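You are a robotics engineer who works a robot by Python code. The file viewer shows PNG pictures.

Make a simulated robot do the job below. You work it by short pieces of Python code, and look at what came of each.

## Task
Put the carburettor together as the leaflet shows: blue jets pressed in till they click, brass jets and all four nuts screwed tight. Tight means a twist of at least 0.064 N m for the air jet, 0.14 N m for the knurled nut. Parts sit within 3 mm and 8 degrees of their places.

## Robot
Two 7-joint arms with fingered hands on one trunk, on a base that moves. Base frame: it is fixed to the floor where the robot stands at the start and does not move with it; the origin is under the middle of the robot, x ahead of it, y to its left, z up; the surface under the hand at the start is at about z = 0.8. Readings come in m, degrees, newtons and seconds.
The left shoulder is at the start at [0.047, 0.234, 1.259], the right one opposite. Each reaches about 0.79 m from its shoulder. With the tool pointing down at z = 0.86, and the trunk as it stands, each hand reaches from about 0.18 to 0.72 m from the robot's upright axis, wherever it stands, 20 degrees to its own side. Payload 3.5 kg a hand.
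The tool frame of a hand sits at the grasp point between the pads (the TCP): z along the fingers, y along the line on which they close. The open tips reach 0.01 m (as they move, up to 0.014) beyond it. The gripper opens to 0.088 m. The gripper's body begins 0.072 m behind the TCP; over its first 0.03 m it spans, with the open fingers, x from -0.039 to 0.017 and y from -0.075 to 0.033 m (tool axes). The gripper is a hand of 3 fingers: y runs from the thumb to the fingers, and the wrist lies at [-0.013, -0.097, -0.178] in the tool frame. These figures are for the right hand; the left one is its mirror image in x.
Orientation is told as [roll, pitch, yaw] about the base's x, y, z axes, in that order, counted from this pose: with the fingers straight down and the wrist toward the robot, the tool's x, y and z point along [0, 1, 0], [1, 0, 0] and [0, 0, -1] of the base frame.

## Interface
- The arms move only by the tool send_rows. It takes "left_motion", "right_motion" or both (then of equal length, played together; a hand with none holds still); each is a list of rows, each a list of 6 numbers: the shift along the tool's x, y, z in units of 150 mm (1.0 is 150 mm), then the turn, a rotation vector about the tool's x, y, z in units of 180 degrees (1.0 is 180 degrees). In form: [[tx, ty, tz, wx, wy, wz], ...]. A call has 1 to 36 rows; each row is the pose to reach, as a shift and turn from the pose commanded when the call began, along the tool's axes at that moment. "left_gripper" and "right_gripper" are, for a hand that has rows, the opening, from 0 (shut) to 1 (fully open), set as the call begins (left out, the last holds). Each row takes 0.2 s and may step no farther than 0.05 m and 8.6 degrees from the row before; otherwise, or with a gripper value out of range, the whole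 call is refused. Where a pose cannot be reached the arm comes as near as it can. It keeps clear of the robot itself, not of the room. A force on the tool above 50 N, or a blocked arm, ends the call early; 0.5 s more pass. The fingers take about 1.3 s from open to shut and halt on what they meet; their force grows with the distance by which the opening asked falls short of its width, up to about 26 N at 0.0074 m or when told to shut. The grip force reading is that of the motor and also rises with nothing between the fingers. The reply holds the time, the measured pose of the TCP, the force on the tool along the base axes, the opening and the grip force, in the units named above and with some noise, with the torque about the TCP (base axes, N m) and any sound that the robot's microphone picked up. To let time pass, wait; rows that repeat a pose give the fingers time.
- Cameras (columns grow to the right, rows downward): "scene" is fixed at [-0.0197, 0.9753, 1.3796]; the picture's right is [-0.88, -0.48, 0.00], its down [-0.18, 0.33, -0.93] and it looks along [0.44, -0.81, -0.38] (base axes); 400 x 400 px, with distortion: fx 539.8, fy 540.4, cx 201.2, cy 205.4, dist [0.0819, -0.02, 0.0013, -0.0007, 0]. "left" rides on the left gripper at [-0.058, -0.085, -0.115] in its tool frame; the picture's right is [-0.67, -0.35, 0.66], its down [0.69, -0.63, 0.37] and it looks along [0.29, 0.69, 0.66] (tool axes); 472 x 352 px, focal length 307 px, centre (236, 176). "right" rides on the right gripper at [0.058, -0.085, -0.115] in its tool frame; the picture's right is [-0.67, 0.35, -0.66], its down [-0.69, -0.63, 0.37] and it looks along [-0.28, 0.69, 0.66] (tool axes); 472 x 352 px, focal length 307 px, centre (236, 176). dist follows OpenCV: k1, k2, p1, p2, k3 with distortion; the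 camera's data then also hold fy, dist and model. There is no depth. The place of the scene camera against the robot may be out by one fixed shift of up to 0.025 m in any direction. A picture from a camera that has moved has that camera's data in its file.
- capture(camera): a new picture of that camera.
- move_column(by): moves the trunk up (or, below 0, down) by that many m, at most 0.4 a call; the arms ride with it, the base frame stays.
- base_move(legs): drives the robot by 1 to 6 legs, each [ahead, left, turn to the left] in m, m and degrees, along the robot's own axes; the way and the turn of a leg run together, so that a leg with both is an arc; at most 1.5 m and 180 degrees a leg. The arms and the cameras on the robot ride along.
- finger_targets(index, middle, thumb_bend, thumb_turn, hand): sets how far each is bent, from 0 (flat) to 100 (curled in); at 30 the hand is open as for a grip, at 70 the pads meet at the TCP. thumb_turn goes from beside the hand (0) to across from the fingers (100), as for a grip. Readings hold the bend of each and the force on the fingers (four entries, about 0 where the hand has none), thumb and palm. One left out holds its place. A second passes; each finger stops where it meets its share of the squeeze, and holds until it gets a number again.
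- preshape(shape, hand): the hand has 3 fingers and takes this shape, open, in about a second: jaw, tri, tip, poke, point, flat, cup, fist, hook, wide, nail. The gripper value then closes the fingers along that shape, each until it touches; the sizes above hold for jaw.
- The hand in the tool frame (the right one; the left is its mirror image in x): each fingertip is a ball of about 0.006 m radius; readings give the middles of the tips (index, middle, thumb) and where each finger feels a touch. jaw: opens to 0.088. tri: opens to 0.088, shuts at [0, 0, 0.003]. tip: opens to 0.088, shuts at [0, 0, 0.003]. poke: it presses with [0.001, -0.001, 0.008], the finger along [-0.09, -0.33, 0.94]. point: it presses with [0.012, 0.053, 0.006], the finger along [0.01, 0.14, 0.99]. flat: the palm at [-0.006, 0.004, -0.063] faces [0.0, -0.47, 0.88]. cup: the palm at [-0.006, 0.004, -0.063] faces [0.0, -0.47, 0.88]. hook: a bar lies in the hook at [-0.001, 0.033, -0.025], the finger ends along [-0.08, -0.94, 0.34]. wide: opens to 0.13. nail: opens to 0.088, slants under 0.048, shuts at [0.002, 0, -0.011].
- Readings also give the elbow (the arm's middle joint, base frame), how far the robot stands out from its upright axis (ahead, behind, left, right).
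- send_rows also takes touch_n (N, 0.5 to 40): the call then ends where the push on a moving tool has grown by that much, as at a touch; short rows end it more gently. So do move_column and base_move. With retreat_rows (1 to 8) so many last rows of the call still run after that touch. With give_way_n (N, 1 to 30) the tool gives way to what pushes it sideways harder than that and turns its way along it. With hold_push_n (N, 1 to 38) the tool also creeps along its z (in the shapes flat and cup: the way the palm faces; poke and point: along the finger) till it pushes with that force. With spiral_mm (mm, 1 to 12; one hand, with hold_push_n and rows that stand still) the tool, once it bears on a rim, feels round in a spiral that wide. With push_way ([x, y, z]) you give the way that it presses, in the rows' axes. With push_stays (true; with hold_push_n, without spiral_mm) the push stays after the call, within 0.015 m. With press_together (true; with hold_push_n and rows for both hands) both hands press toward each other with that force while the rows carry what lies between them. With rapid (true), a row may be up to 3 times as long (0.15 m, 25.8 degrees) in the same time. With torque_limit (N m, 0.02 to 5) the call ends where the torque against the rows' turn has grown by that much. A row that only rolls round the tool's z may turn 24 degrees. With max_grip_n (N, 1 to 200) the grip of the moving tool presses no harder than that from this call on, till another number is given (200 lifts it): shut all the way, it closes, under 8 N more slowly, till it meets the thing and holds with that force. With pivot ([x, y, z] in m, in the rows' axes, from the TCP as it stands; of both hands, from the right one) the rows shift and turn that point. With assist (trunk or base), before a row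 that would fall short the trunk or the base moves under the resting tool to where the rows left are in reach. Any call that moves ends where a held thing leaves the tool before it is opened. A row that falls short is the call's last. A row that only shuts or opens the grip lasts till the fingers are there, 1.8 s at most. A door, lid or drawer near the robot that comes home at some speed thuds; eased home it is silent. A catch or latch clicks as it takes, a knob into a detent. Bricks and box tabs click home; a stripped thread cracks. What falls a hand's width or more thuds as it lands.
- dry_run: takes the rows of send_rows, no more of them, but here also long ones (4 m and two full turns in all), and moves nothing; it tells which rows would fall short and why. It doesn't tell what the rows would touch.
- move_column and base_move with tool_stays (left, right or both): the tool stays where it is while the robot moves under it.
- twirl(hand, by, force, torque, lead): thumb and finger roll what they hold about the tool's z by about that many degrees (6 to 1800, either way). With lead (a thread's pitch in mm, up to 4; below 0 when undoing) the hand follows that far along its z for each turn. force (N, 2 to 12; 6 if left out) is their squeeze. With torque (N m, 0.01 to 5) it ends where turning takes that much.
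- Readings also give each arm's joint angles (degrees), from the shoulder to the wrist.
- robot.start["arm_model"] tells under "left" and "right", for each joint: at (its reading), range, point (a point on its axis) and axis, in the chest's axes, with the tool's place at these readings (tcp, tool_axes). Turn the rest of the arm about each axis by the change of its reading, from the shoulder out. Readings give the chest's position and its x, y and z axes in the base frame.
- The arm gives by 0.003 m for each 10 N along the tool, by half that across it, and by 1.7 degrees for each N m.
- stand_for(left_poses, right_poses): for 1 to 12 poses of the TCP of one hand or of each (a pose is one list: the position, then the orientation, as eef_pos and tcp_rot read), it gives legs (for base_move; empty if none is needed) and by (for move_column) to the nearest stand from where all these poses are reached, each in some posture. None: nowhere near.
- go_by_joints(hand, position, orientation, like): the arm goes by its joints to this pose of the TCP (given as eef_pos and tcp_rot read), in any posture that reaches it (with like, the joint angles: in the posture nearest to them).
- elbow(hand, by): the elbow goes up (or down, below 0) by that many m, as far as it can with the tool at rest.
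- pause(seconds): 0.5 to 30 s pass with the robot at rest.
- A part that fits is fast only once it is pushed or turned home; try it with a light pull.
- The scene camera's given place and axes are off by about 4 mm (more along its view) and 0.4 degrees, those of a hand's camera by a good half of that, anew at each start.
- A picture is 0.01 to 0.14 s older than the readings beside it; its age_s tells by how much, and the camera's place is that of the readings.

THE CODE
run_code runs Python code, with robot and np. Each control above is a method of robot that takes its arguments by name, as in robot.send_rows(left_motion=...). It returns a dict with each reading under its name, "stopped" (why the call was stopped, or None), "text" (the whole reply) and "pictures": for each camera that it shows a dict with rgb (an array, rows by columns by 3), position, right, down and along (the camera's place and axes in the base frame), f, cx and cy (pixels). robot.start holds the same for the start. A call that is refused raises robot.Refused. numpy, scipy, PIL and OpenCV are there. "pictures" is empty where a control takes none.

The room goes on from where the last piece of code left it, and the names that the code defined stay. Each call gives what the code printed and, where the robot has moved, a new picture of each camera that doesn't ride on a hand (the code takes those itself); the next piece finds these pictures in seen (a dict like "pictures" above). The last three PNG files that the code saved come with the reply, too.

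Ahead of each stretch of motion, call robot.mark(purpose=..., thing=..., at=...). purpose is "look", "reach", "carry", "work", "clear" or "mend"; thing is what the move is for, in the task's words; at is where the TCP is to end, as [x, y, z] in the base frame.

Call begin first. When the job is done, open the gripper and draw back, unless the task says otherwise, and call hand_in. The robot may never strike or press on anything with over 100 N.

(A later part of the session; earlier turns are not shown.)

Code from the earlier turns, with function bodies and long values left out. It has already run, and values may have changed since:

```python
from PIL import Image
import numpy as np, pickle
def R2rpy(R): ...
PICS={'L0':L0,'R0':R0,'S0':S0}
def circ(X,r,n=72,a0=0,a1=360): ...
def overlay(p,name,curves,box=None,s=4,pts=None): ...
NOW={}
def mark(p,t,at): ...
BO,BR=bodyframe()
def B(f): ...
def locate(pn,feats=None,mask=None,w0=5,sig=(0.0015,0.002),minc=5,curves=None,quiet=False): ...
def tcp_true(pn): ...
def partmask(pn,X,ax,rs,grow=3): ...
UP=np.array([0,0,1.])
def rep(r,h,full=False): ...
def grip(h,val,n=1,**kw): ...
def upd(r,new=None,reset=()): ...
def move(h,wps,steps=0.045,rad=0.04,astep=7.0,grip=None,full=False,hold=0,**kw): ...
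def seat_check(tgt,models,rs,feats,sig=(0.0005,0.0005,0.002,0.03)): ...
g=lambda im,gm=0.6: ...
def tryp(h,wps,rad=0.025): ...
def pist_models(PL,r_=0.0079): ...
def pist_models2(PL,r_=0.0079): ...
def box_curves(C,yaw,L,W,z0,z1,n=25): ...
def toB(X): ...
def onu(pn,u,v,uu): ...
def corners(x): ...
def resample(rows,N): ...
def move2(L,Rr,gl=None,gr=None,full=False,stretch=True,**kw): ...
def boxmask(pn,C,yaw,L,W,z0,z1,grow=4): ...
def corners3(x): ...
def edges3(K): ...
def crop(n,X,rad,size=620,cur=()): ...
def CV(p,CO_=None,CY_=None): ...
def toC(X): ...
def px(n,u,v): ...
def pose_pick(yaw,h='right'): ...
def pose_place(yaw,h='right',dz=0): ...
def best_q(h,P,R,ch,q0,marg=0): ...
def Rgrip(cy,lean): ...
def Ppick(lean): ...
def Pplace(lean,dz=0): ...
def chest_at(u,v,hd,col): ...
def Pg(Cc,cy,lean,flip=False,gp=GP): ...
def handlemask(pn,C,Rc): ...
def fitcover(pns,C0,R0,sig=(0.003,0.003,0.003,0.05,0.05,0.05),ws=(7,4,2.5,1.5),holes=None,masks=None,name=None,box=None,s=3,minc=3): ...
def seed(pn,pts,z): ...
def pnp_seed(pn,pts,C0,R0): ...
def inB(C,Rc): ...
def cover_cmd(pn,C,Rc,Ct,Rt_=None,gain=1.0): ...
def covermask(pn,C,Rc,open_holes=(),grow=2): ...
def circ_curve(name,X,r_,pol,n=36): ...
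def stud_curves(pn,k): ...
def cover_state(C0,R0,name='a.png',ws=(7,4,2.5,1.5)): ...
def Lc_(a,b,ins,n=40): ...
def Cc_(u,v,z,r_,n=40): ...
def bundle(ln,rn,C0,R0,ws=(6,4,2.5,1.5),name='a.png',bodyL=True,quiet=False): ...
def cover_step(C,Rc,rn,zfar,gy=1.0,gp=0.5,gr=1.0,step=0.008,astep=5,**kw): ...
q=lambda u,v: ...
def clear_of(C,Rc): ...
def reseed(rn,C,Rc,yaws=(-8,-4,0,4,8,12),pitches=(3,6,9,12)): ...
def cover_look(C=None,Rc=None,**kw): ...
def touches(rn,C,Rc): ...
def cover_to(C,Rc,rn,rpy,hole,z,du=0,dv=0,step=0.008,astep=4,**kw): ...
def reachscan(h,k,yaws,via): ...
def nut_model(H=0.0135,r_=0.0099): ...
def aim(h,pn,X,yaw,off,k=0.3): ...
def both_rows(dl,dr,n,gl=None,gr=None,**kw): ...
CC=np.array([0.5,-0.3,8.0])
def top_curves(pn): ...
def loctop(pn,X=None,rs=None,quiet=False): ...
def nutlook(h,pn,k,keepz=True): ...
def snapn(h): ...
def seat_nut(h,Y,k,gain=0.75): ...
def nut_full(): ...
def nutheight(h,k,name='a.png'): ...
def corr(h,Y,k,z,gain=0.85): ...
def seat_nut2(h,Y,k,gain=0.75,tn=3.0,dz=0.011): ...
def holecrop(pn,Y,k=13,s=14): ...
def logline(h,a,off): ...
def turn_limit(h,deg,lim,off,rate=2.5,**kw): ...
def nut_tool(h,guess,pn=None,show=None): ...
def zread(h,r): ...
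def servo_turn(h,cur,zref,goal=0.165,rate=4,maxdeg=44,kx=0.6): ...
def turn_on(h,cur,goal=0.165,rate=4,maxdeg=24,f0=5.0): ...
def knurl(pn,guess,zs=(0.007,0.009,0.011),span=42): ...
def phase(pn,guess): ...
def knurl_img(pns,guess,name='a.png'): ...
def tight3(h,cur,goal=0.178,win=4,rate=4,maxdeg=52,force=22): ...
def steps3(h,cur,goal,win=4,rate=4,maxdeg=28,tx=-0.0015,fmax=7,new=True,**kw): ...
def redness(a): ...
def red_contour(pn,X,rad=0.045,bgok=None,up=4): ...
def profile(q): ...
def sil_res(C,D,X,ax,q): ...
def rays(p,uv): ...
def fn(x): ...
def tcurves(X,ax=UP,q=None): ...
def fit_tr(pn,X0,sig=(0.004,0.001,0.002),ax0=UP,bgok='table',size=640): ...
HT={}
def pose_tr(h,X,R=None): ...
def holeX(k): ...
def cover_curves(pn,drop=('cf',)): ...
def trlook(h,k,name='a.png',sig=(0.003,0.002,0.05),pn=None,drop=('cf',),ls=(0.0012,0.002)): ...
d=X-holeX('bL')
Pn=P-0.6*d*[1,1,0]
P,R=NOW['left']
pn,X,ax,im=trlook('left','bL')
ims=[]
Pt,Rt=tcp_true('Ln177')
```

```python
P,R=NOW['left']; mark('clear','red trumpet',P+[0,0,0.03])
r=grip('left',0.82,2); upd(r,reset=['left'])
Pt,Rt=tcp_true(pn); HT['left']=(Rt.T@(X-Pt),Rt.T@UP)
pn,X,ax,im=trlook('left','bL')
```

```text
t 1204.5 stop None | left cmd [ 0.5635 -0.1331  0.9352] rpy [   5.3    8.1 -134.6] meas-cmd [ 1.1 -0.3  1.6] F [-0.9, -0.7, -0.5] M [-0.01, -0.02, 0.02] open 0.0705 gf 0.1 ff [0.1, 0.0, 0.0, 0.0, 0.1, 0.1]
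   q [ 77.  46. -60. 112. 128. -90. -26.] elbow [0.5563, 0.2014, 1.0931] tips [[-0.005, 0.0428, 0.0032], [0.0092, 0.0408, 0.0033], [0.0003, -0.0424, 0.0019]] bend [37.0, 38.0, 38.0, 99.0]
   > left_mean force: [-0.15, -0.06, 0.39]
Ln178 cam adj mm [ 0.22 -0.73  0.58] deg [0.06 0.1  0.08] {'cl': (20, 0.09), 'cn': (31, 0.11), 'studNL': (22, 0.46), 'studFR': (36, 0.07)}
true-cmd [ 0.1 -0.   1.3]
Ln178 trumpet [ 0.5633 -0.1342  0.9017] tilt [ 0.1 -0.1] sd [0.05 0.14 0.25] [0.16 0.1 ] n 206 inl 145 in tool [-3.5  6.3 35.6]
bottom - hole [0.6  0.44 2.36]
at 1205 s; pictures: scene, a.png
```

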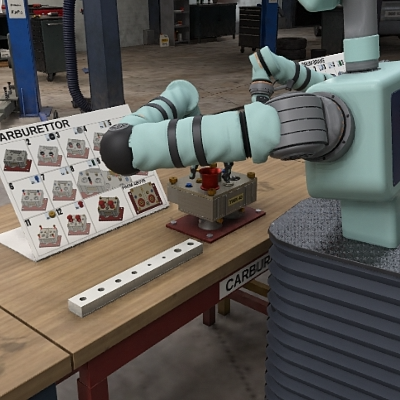

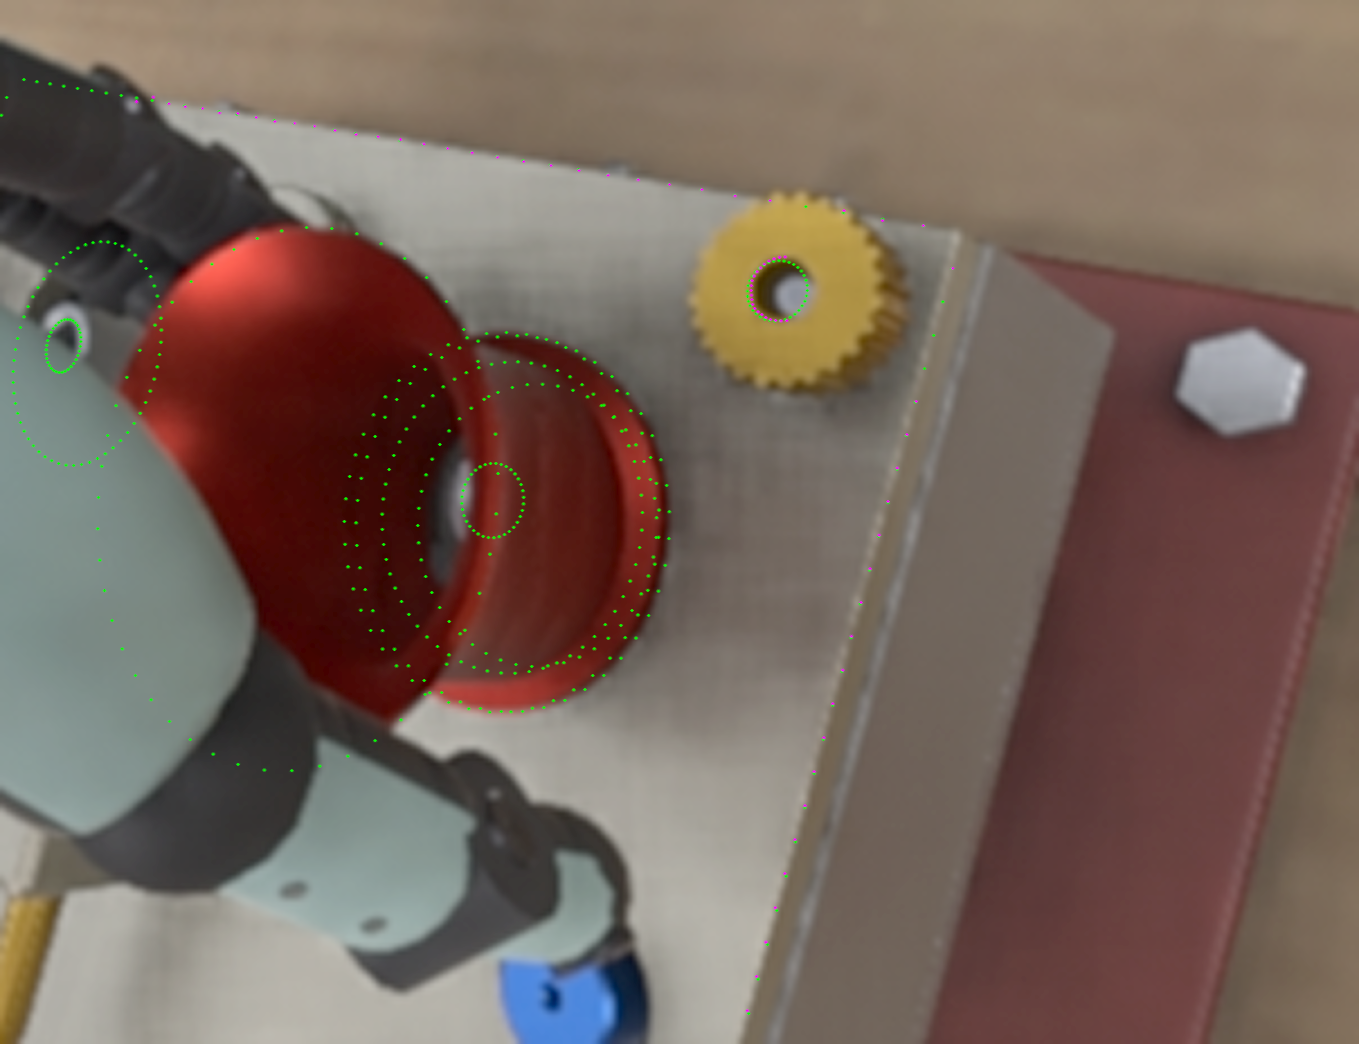

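```python
PLACED=[X.copy()]
pr=snapn('right'); Pt,Rt=tcp_true(pr)
XR,axr,b=fit_tr(pr,Pt+Rt@HT['right'][0],sig=(0.003,0.002,0.05),ax0=Rt@HT['right'][1]); HT['right']=(Rt.T@(XR-Pt),Rt.T@axr)
Pl,Rl=NOW['left']; Pr,Rr_=NOW['right']
b1=pose_tr('right',holeX('bR')+[0,0,0.038]); b2=pose_tr('right',holeX('bR')+[0,0,0.022])
RESTL=np.array([0.585,0.075,1.0])
WL=[(Pl+[0,0,0.05],Rl),(RESTL,-112)]
WR=[(Pr+0.12*(b1[0]-Pr),b1[1]),b1,b2]
print(b2[0],R2rpy(b2[1]),tryp('left',WL),tryp('right',WR))
mark('carry','red trumpet',b2[0])
r=move2((WL,[0.015,0.04],7.4,0.015),(WR,[0.006,0.03,0.007],7.4,0.012),stretch=False,full=True)
upd(r,reset=['left','right'])
pn,X,ax,im=trlook('right','bR')
```

```text
Rn179 trumpet [ 0.5314 -0.3685  0.9411] tilt [-10.7  -9. ] sd [0.47 0.31 0.88] [1.77 1.6 ] n 121 inl 81 in tool [ 0.5  6.6 33.2]
[ 0.549  -0.2195  0.9546] [  9.2681  12.9203 114.6475] (6, 'every row is in reach') (5, 'every row is in reach')
t 1209.8 stop None | left cmd [0.5848 0.075  0.9999] rpy [   0.1    0.2 -112.1] meas-cmd [-0.4 -0.1 -0.3] F [-0.5, -0.3, 0.0] M [-0.02, 0.0, -0.01] open 0.0705 gf 0.1 ff [0.0, 0.0, 0.1, 0.0, 0.0, 0.0]
   q [ 62.  87. -45. 116. 155. -90. -39.] elbow [0.4249, 0.3605, 1.1653] tips [[-0.005, 0.0428, 0.0032], [0.0092, 0.0408, 0.0033], [0.0003, -0.0424, 0.0019]] bend [37.0, 38.0, 38.0, 99.0]
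t 1209.8 stop None | right cmd [ 0.5488 -0.2195  0.9545] rpy [  9.3  12.9 114.7] meas-cmd [-0.7 -0.  -0.5] F [0.0, -0.1, -1.0] M [-0.01, 0.01, 0.01] open 0.0375 gf 7.8 ff [5.3, 2.1, 0.0, 0.1, 6.5, 0.1]
   q [  73.   39.  -50.  108.  138. -114.    3.] elbow [0.4938, -0.5064, 1.0666] tips [[0.0045, 0.0251, 0.0029], [-0.01, 0.0245, 0.0031], [-0.0017, -0.0249, 0.002]] bend [53.0, 53.0, 53.0, 100.0]
   > right_touch: [[0.0058, 0.0244, 0.0], [-0.0078, 0.0223, 0.0019], [-0.0006, -0.0226, -0.0024]]
Rn180 cam adj mm [ 1.34  1.92 -1.72] deg [ 0.06  0.05 -0.13] {'cl': (8, 0.45), 'cr': (23, 0.32), 'cn': (16, 0.1), 'studNR': (32, 0.35), 'studFL': (36, 0.1)}
true-cmd [ 0.2  1.2 -1.1]
Rn180 trumpet [ 0.541  -0.2238  0.9162] tilt [10.8 11.7] sd [0.07 0.14 0.42] [0.3 0.1] n 215 inl 122 in tool [ 3.1  6.2 37.1]
bottom - hole [-3.06 -1.11 16.86]
at 1210 s; pictures: scene, a.png
```

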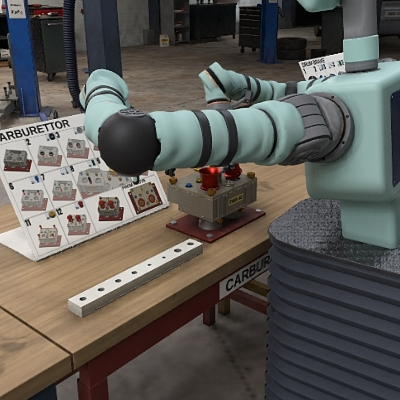

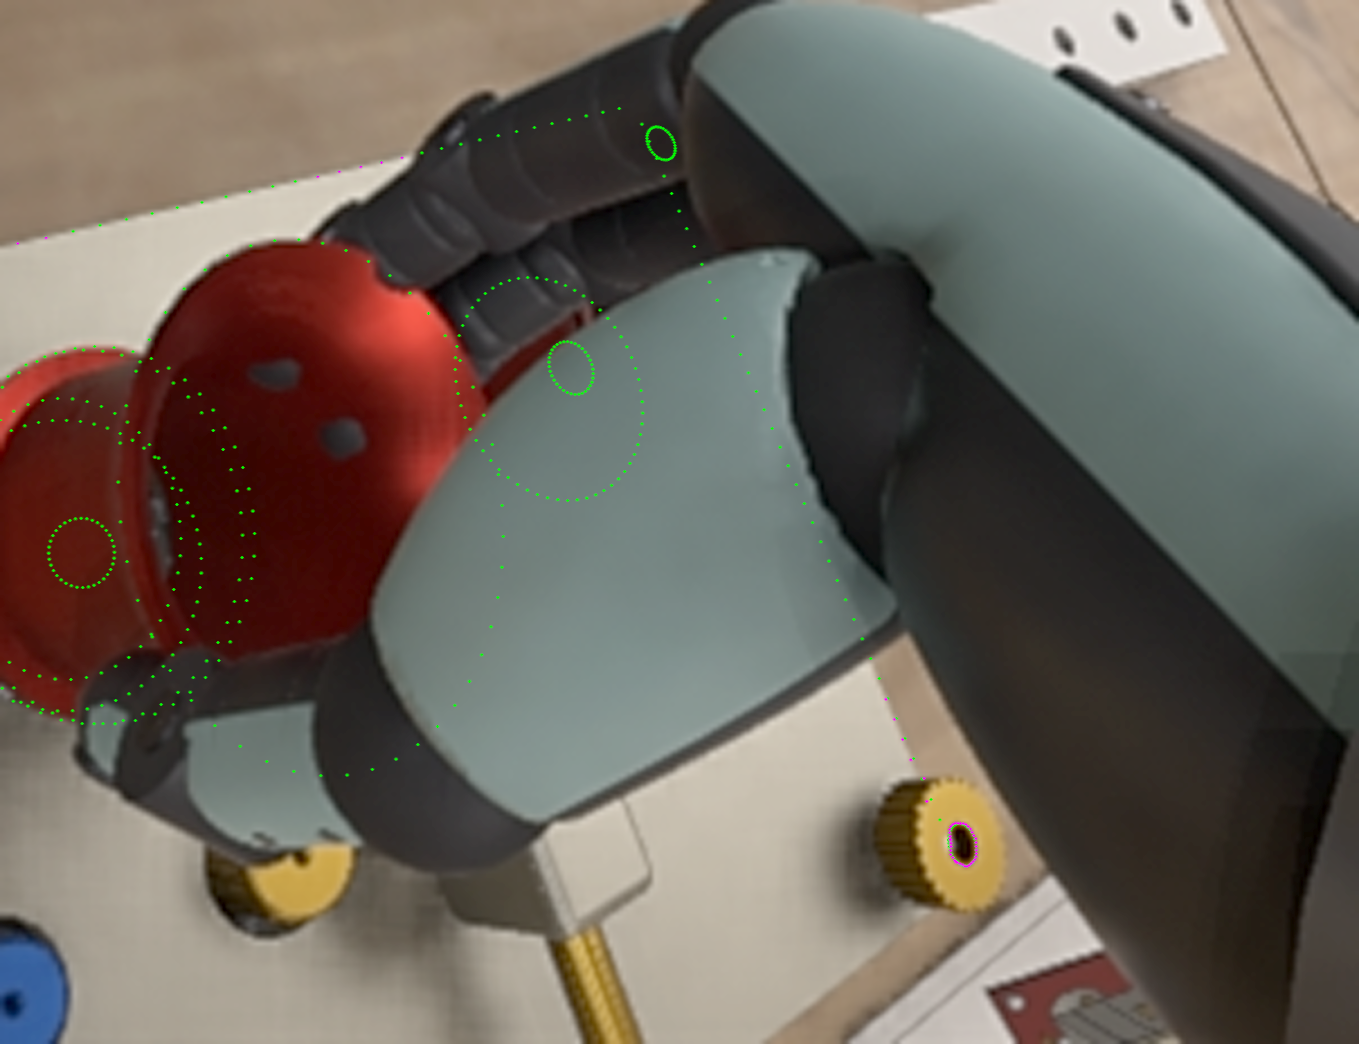

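```python
Pt,Rt=tcp_true(pn); print('axis in tool now',np.round(Rt.T@ax,3))
P3,R3=tcp_true('Rn173'); X3,ax3,_=fit_tr('Rn173',np.array([0.5746,-0.4925,0.8203]),sig=(0.004,0.004,0.08),ax0=np.array([0.137,-0.113,0.984])); print('at lift',np.round(R3.T@ax3,3))
HT['right']=(Rt.T@(X-Pt),Rt.T@ax)
pl=snapn('left')
Image.fromarray(g(overlay(pl,None,tcurves(X,ax)+tcurves(PLACED[0],UP),s=3),0.7)).save('b.png')
Image.fromarray(im).save('a.png')
```

```text
axis in tool now [-0.098 -0.108 -0.989]
Rn173 trumpet [ 0.5746 -0.4925  0.8203] tilt [ 7.9 -6.6] sd [0.07 0.16 0.28] [0.36 0.11] n 155 inl 151 in tool [ 3.   7.6 37.5]
at lift [-0.086 -0.158 -0.984]
at 1210 s; pictures: b.png, a.png
```

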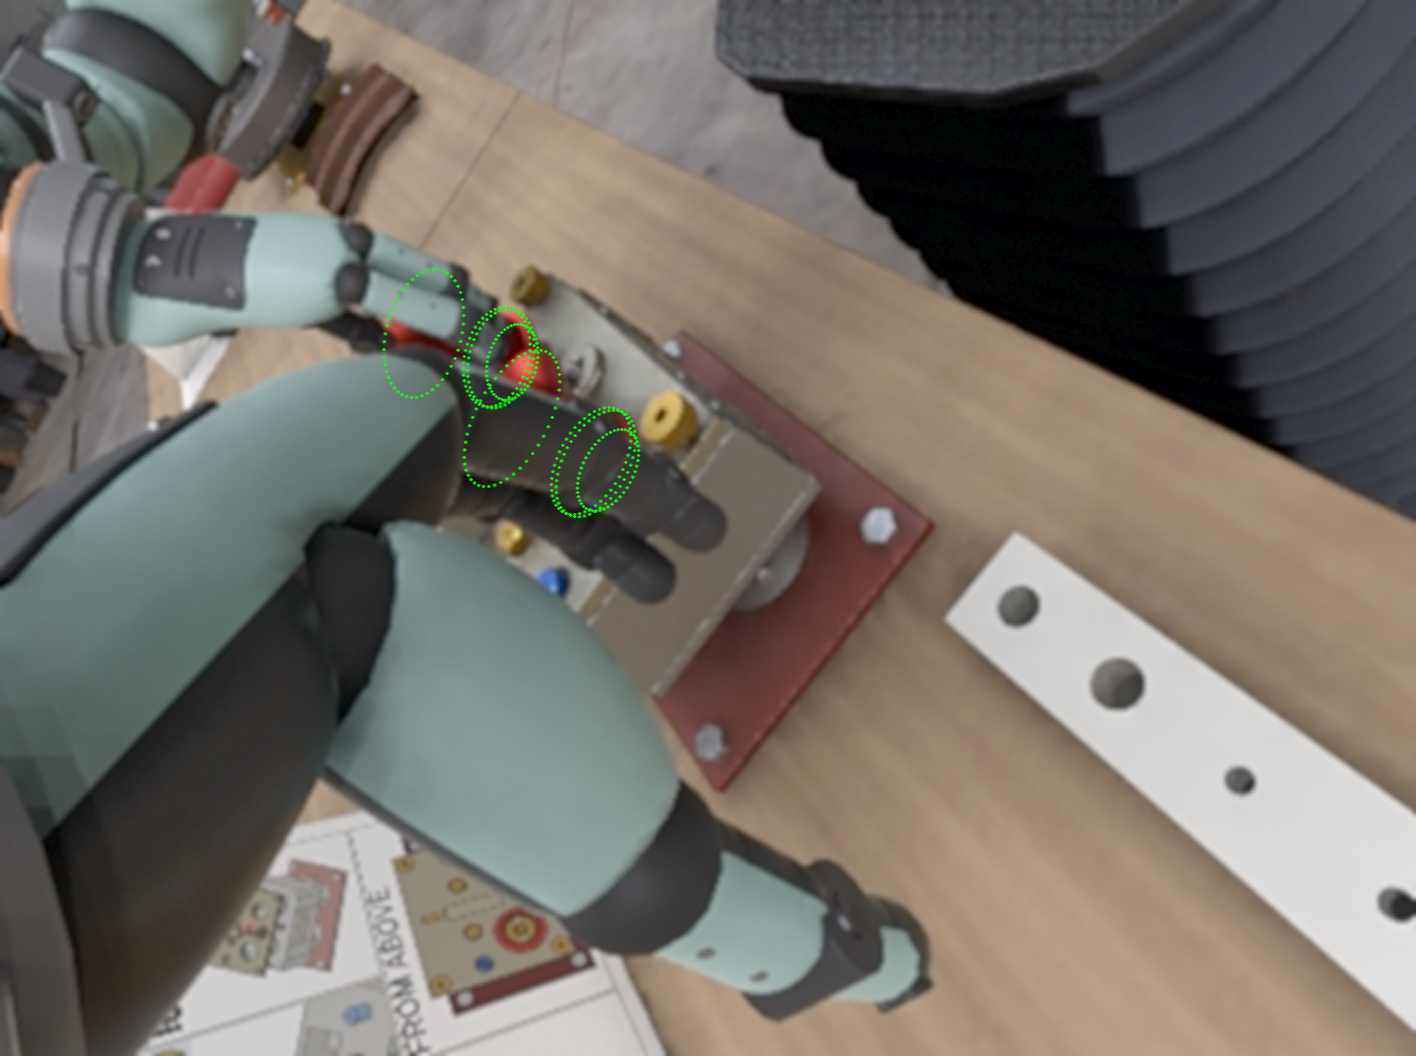

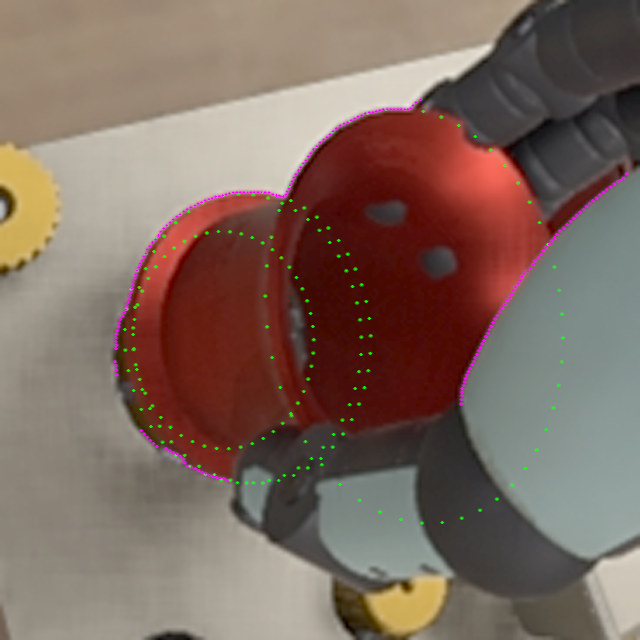

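```python
Pt,Rt=tcp_true(pn); P,R=NOW['right']; e=P-Pt
Pa,Ra=pose_tr('right',holeX('bR')+[0,0,0.0175],Rt); Pb,_=pose_tr('right',holeX('bR')+[0,0,0.0135],Rt); Rc=Ra@Rt.T@R
mark('mend','red trumpet',Pb+0.7*e)
r=move('right',[(Pa+0.7*e,Rc),(Pb+0.7*e,Rc)],[0.02,0.003],rad=0.002,astep=5,full=True)
def trlook2(h,k,**kw):
    pn,X,ax,im=trlook(h,k,**kw)
    cv=cover_curves(pn); Image.fromarray(g(overlay(pn,None,[c[1] for c in cv]+tcurves(X,ax),box=(0,120,302,352) if h=='right' else (170,120,472,352),s=4.5,pts=PICS[pn].get('edges')),0.7)).save('a.png'); return pn,X,ax,im
pn,X,ax,im=trlook2('right','bR'); Image.fromarray(im).save('b.png')
```

```text
t 1212.2 stop None | right cmd [ 0.5442 -0.2256  0.9514] rpy [ -5.6   6.4 112.2] meas-cmd [0.4 0.6 0.5] F [-1.2, -1.3, -0.7] M [0.01, -0.01, -0.01] open 0.0376 gf 8.1 ff [5.6, 1.9, 0.0, 0.0, 6.7, 0.0]
   q [  61.   42.  -38.  120.  125. -109.   -4.] elbow [0.4597, -0.534, 1.0222] tips [[0.0045, 0.0251, 0.0029], [-0.01, 0.0245, 0.0031], [-0.0004, -0.0246, 0.0014]] bend [52.0, 53.0, 53.0, 100.0]
   > right_touch: [[0.0051, 0.0243, -0.0003], [-0.0086, 0.0233, 0.0016], [0.0004, -0.0233, -0.0018]]
Rn182 cam adj mm [ 0.62  1.72 -0.3 ] deg [-0.03  0.17 -0.11] {'cr': (23, 0.11), 'cn': (32, 0.15), 'studNR': (23, 0.63), 'studFL': (36, 0.2)}
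true-cmd [ 0.3  1.6 -0.6]
Rn182 trumpet [ 0.5441 -0.222   0.9132] tilt [-0.1  0.5] sd [0.08 0.22 0.45] [0.33 0.12] n 141 inl 93 in tool [ 3.3  6.2 37. ]
bottom - hole [ 0.05  0.66 13.85]
at 1212 s; pictures: scene, a.png, b.png
```

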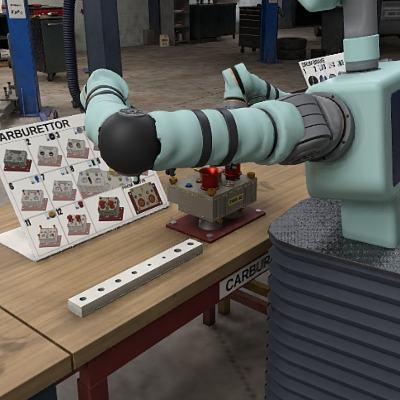

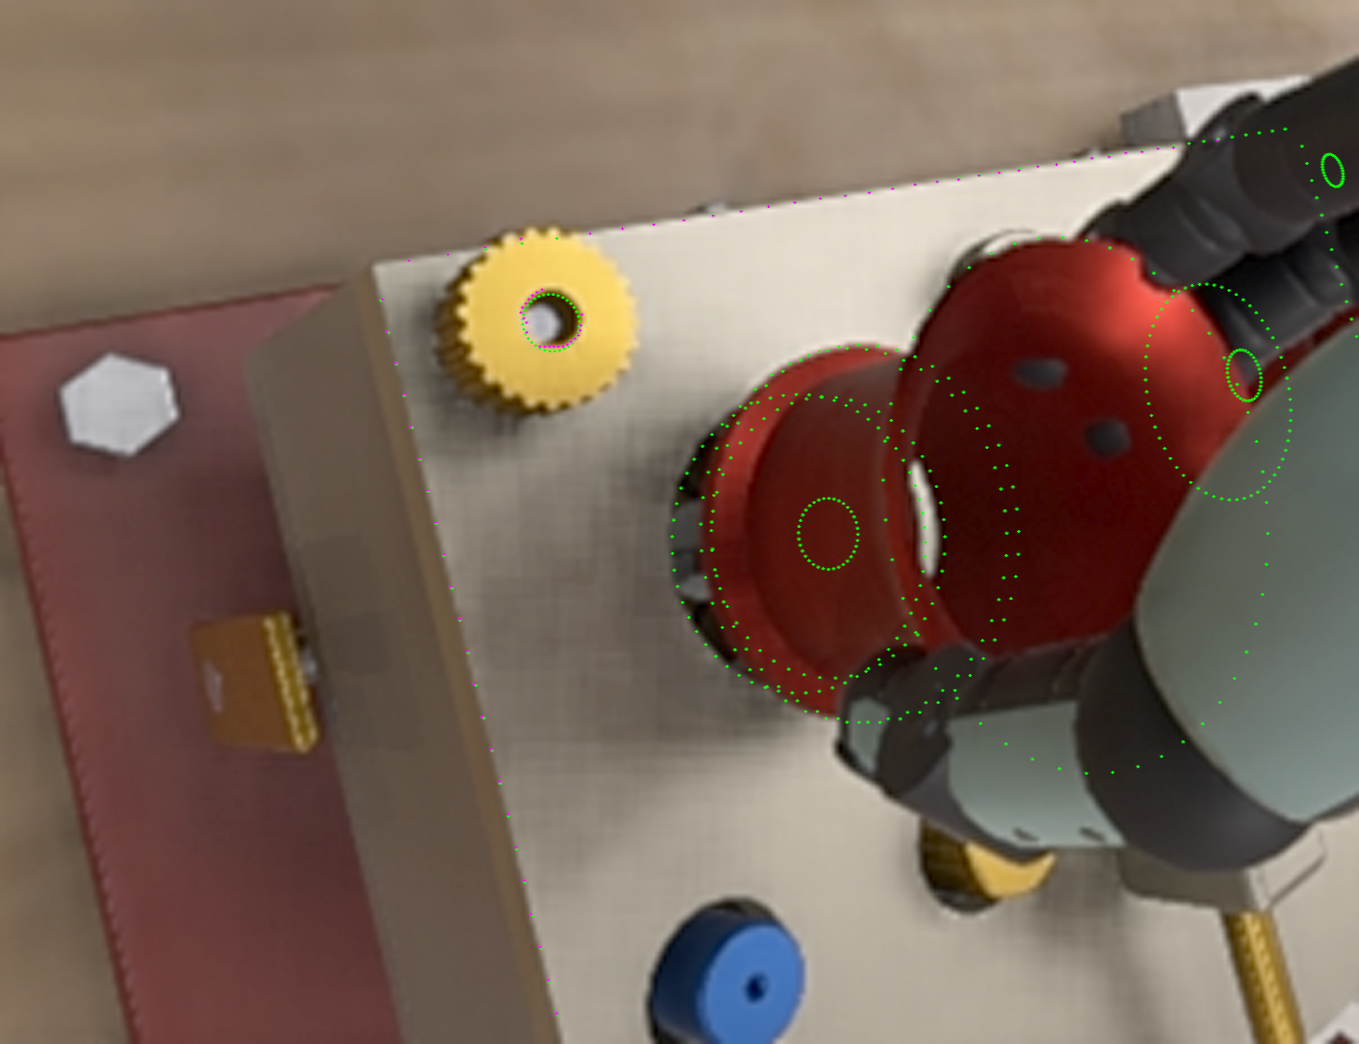

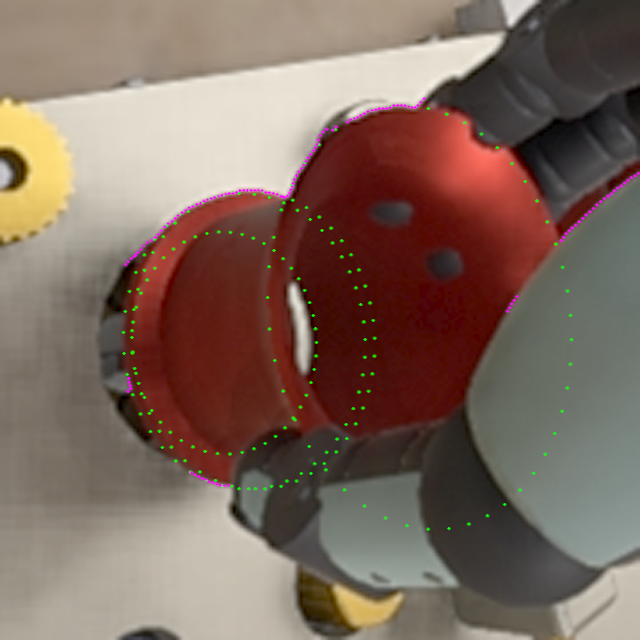

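```python
P,R=NOW['right']; d=X-holeX('bR'); Pn=P-0.6*d*[1,1,0]
mark('carry','red trumpet',Pn+[0,0,-0.013])
r=move('right',[(Pn+[0,0,-0.002],R),(Pn+[0,0,-0.017],R)],0.0025,rad=0.0005,touch_n=4.5,full=True)
pn,X,ax,im=trlook2('right','bR')
```

```text
t 1214.3 stop stopped in row 7 (right hand): the force on the tool changed by as much as was asked; the commanded pose now lies on the row's line, as far along as the tool got | right cmd [ 0.5436 -0.225   0.9378] rpy [ -5.8   6.6 112. ] meas-cmd [0. 0. 0.] F [-0.2, 0.5, -0.7] M [0.02, -0.04, 0.03] open 0.0308 gf 8.3 ff [4.6, 1.1, 0.1, 0.0, 5.7, 0.0]
   q [  59.   41.  -39.  120.  123. -108.   -5.] elbow [0.4537, -0.5343, 1.0137] tips [[0.0047, 0.0207, 0.0035], [-0.0092, 0.0196, 0.0036], [0.0008, -0.0203, 0.0017]] bend [56.0, 57.0, 56.0, 100.0]
   > right_touch: [[0.0059, 0.0197, 0.0032], [-0.0068, 0.0197, 0.0071], [-0.0001, -0.0194, 0.0011]]
   > stopped in row 7 (right hand): the force on the tool changed by as much as was asked; the commanded pose now lies on the row's line, as far along as the tool got
Rn183 cam adj mm [-0.32  0.7  -1.34] deg [-0.02 -0.05  0.  ] {'cr': (11, 0.53), 'cn': (14, 0.44), 'studNR': (9, 0.15), 'studFL': (14, 0.16)}
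true-cmd [-1.5 -0.2 -1.6]
Rn183 trumpet [ 0.5425 -0.2295  0.9058] tilt [-4.3  8.4] sd [0.07 0.14 0.3 ] [0.34 0.11] n 150 inl 129 in tool [ 4.4 -0.6 30.4]
bottom - hole [-1.55 -6.84  6.46]
at 1214 s; pictures: scene, a.png
```

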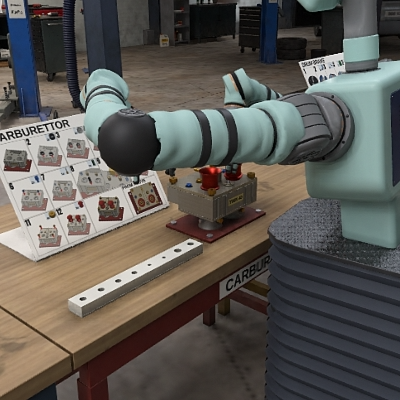

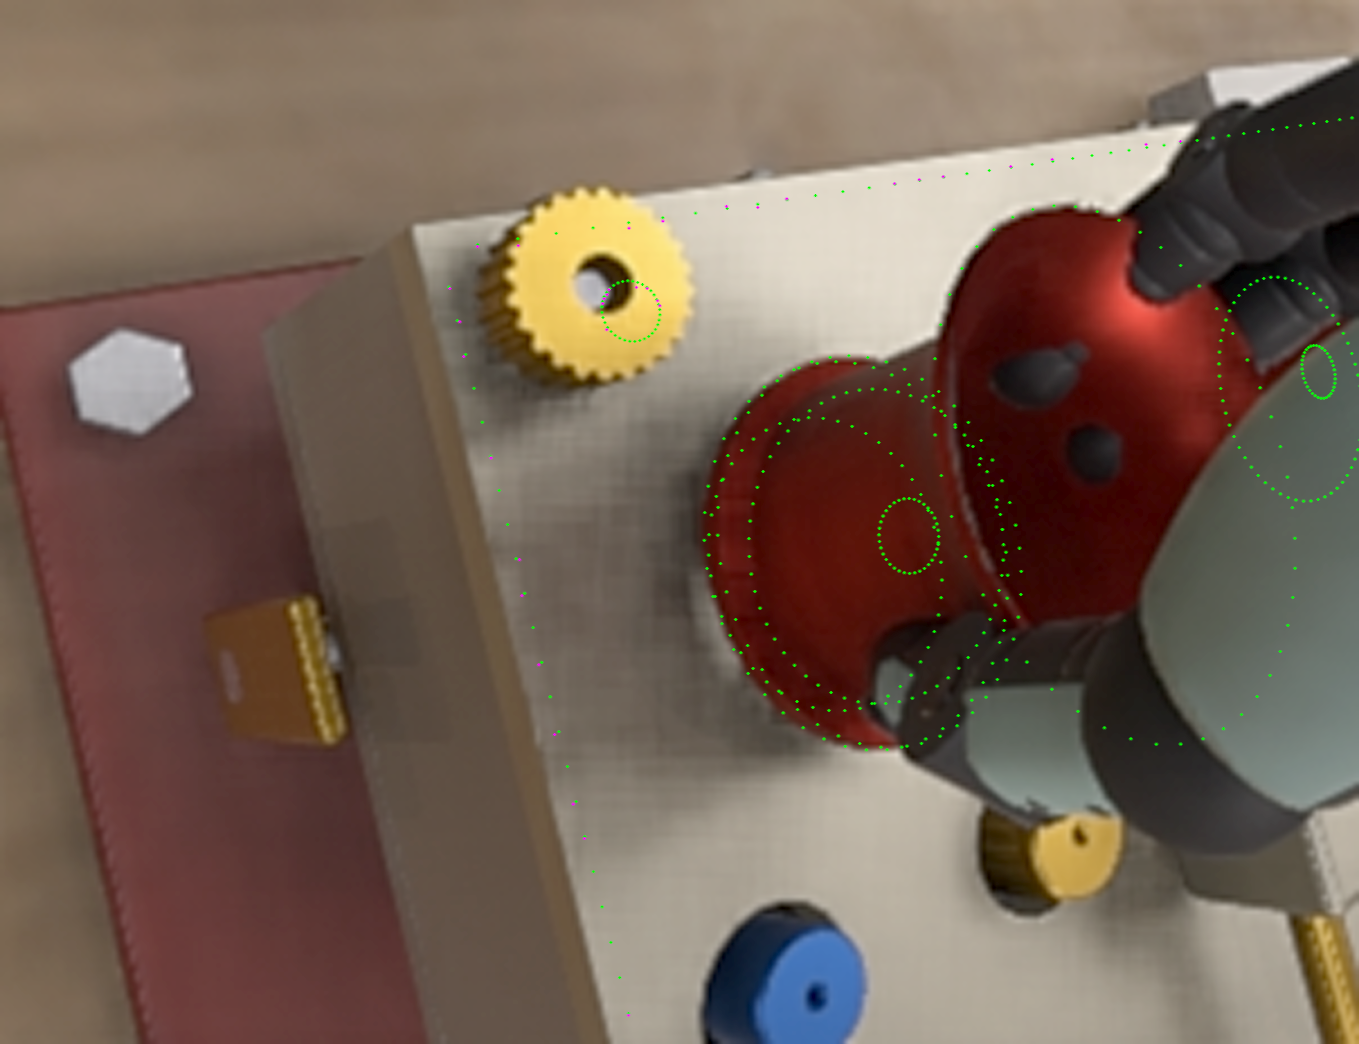

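```python
r=robot.pause(seconds=0.5); upd(r,reset=['right']); rep(r,'right',True)
pn=snapn('right'); print(PICS[pn].get('age_s'))
Image.fromarray(g(overlay(pn,None,[c[1] for c in cover_curves(pn)],s=3),0.7)).save('a.png')
pl=snapn('left'); Image.fromarray(g(overlay(pl,None,[c[1] for c in cover_curves(pl)]+tcurves(PLACED[0],UP),box=(100,60,330,260),s=6),0.7)).save('b.png')
```

```text
t 1214.8 stop None | right cmd [ 0.5461 -0.2261  0.9383] rpy [ -5.8   6.6 112.1] meas-cmd [0. 0. 0.] F [0.3, -0.2, 0.0] M [0.0, 0.0, 0.0] open 0.0308 gf 8.3 ff [4.4, 1.0, 0.0, 0.0, 5.3, 0.0]
   q [  59.   41.  -39.  120.  123. -108.   -6.] elbow [0.4589, -0.5359, 1.0138] tips [[0.0047, 0.0207, 0.0035], [-0.0092, 0.0196, 0.0036], [0.0001, -0.0192, 0.0024]] bend [56.0, 57.0, 56.0, 100.0]
   > right_mean force: [0.13, 0.17, -0.51]
   > right_touch: [[0.0056, 0.0202, 0.003], [-0.0059, 0.0183, 0.0085], [0.0006, -0.019, 0.0003]]
0.13
at 1215 s; pictures: scene, a.png, b.png
```

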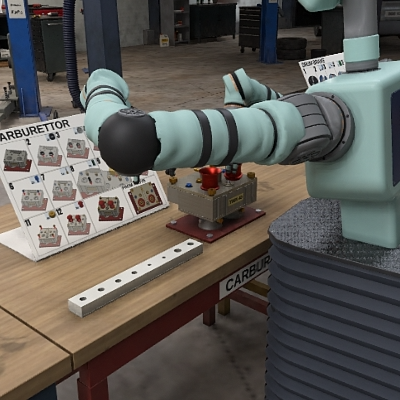

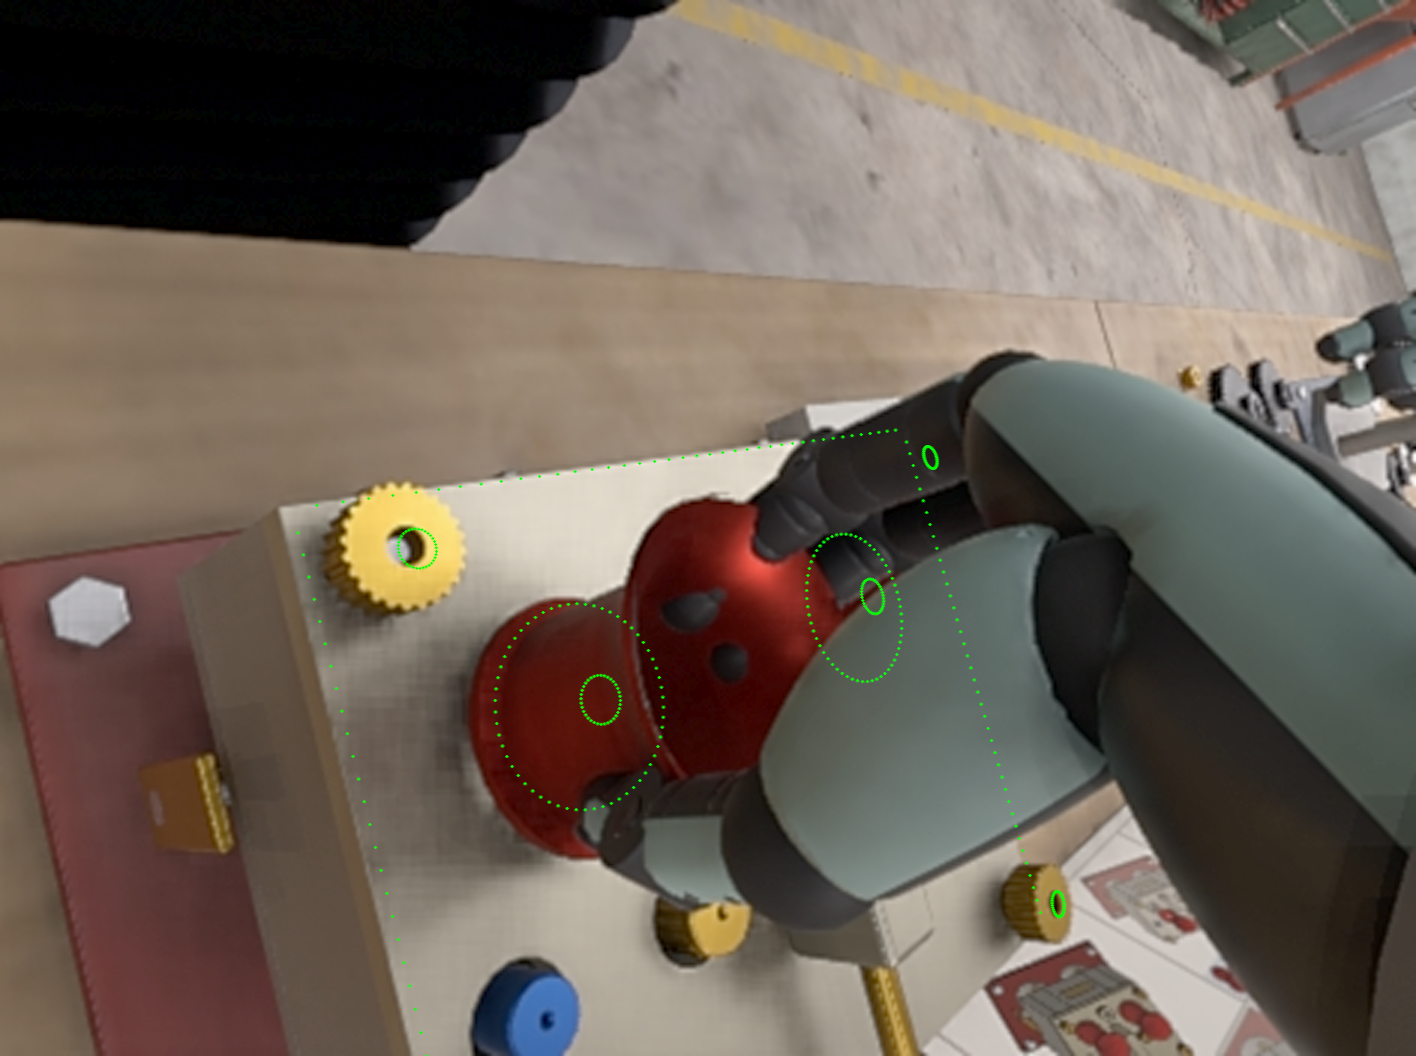

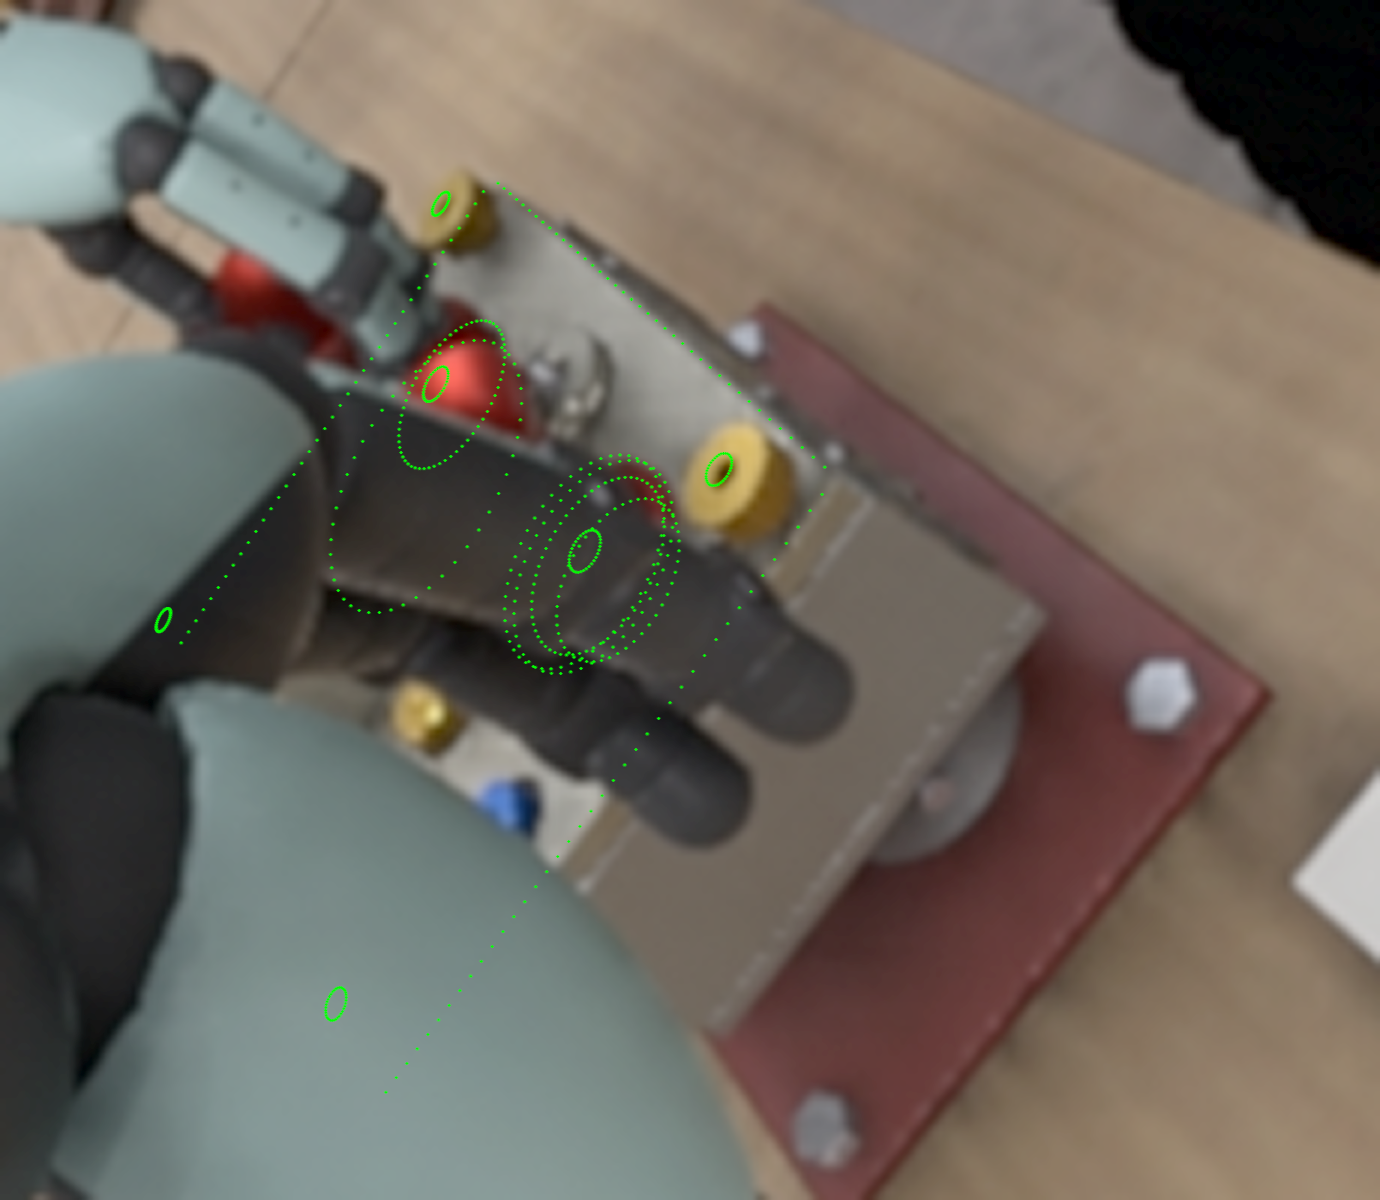

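```python
def trlook3(h,k,pn=None,sig=(0.004,0.004,0.12),w0=9):
    pn=pn or snapn(h); PICS[pn].pop('adj',None); Pt,Rt=tcp_true(pn); X=Pt+Rt@HT[h][0]; ax=Rt@HT[h][1]
    m=handlemask(pn,B(CC),BR)|partmask(pn,X,ax,[(0.020,0.0),(0.0245,0.007),(0.0245,0.011),(0.029,0.05)],3)|partmask(pn,PLACED[0],UP,[(0.0245,0.007),(0.0245,0.011),(0.029,0.05)],4)
    cv=cover_curves(pn); locate(pn,curves=cv,mask=m,w0=w0,quiet=True,minc=5,sig=(0.002,0.002)); locate(pn,curves=cv,mask=m,w0=3,minc=3,sig=(0.0016,0.002))
    Pt,Rt=tcp_true(pn); print('true-cmd',np.round((Pt-NOW[h][0])*1e3,1))
    X,ax,im=fit_tr(pn,Pt+Rt@HT[h][0],sig=sig,ax0=Rt@HT[h][1],bgok=None); print('bottom - hole',np.round((X-holeX(k))*1e3,2),'axis in tool',np.round(Rt.T@ax,3))
    Image.fromarray(g(overlay(pn,None,[c[1] for c in cv]+tcurves(X,ax),box=(0,120,302,352) if h=='right' else (170,120,472,352),s=4.5,pts=PICS[pn].get('edges')),0.7)).save('a.png'); Image.fromarray(im).save('b.png')
    return pn,X,ax,im
P3,R3=tcp_true('Rn183'); HT['right']=(np.array([0.0044,-0.0006,0.0304]),R3.T@ax)
pn,X,ax,im=trlook3('right','bR',pn=pn)
```

```text
Rn184 cam adj mm [1.04 1.91 0.34] deg [-0.03  0.09 -0.06] {'cr': (23, 0.25), 'cn': (27, 0.15), 'studNR': (25, 0.47), 'studFL': (36, 0.13)}
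true-cmd [-0.2  0.9 -0.1]
Rn184 trumpet [ 0.5462 -0.2296  0.9078] tilt [-4.2  8.5] sd [0.07 0.14 0.26] [0.3  0.11] n 142 inl 123 in tool [ 4.4 -0.6 30.4]
bottom - hole [ 2.22 -6.86  8.45] axis in tool [-0.087  0.051 -0.995]
at 1215 s; pictures: a.png, b.png
```

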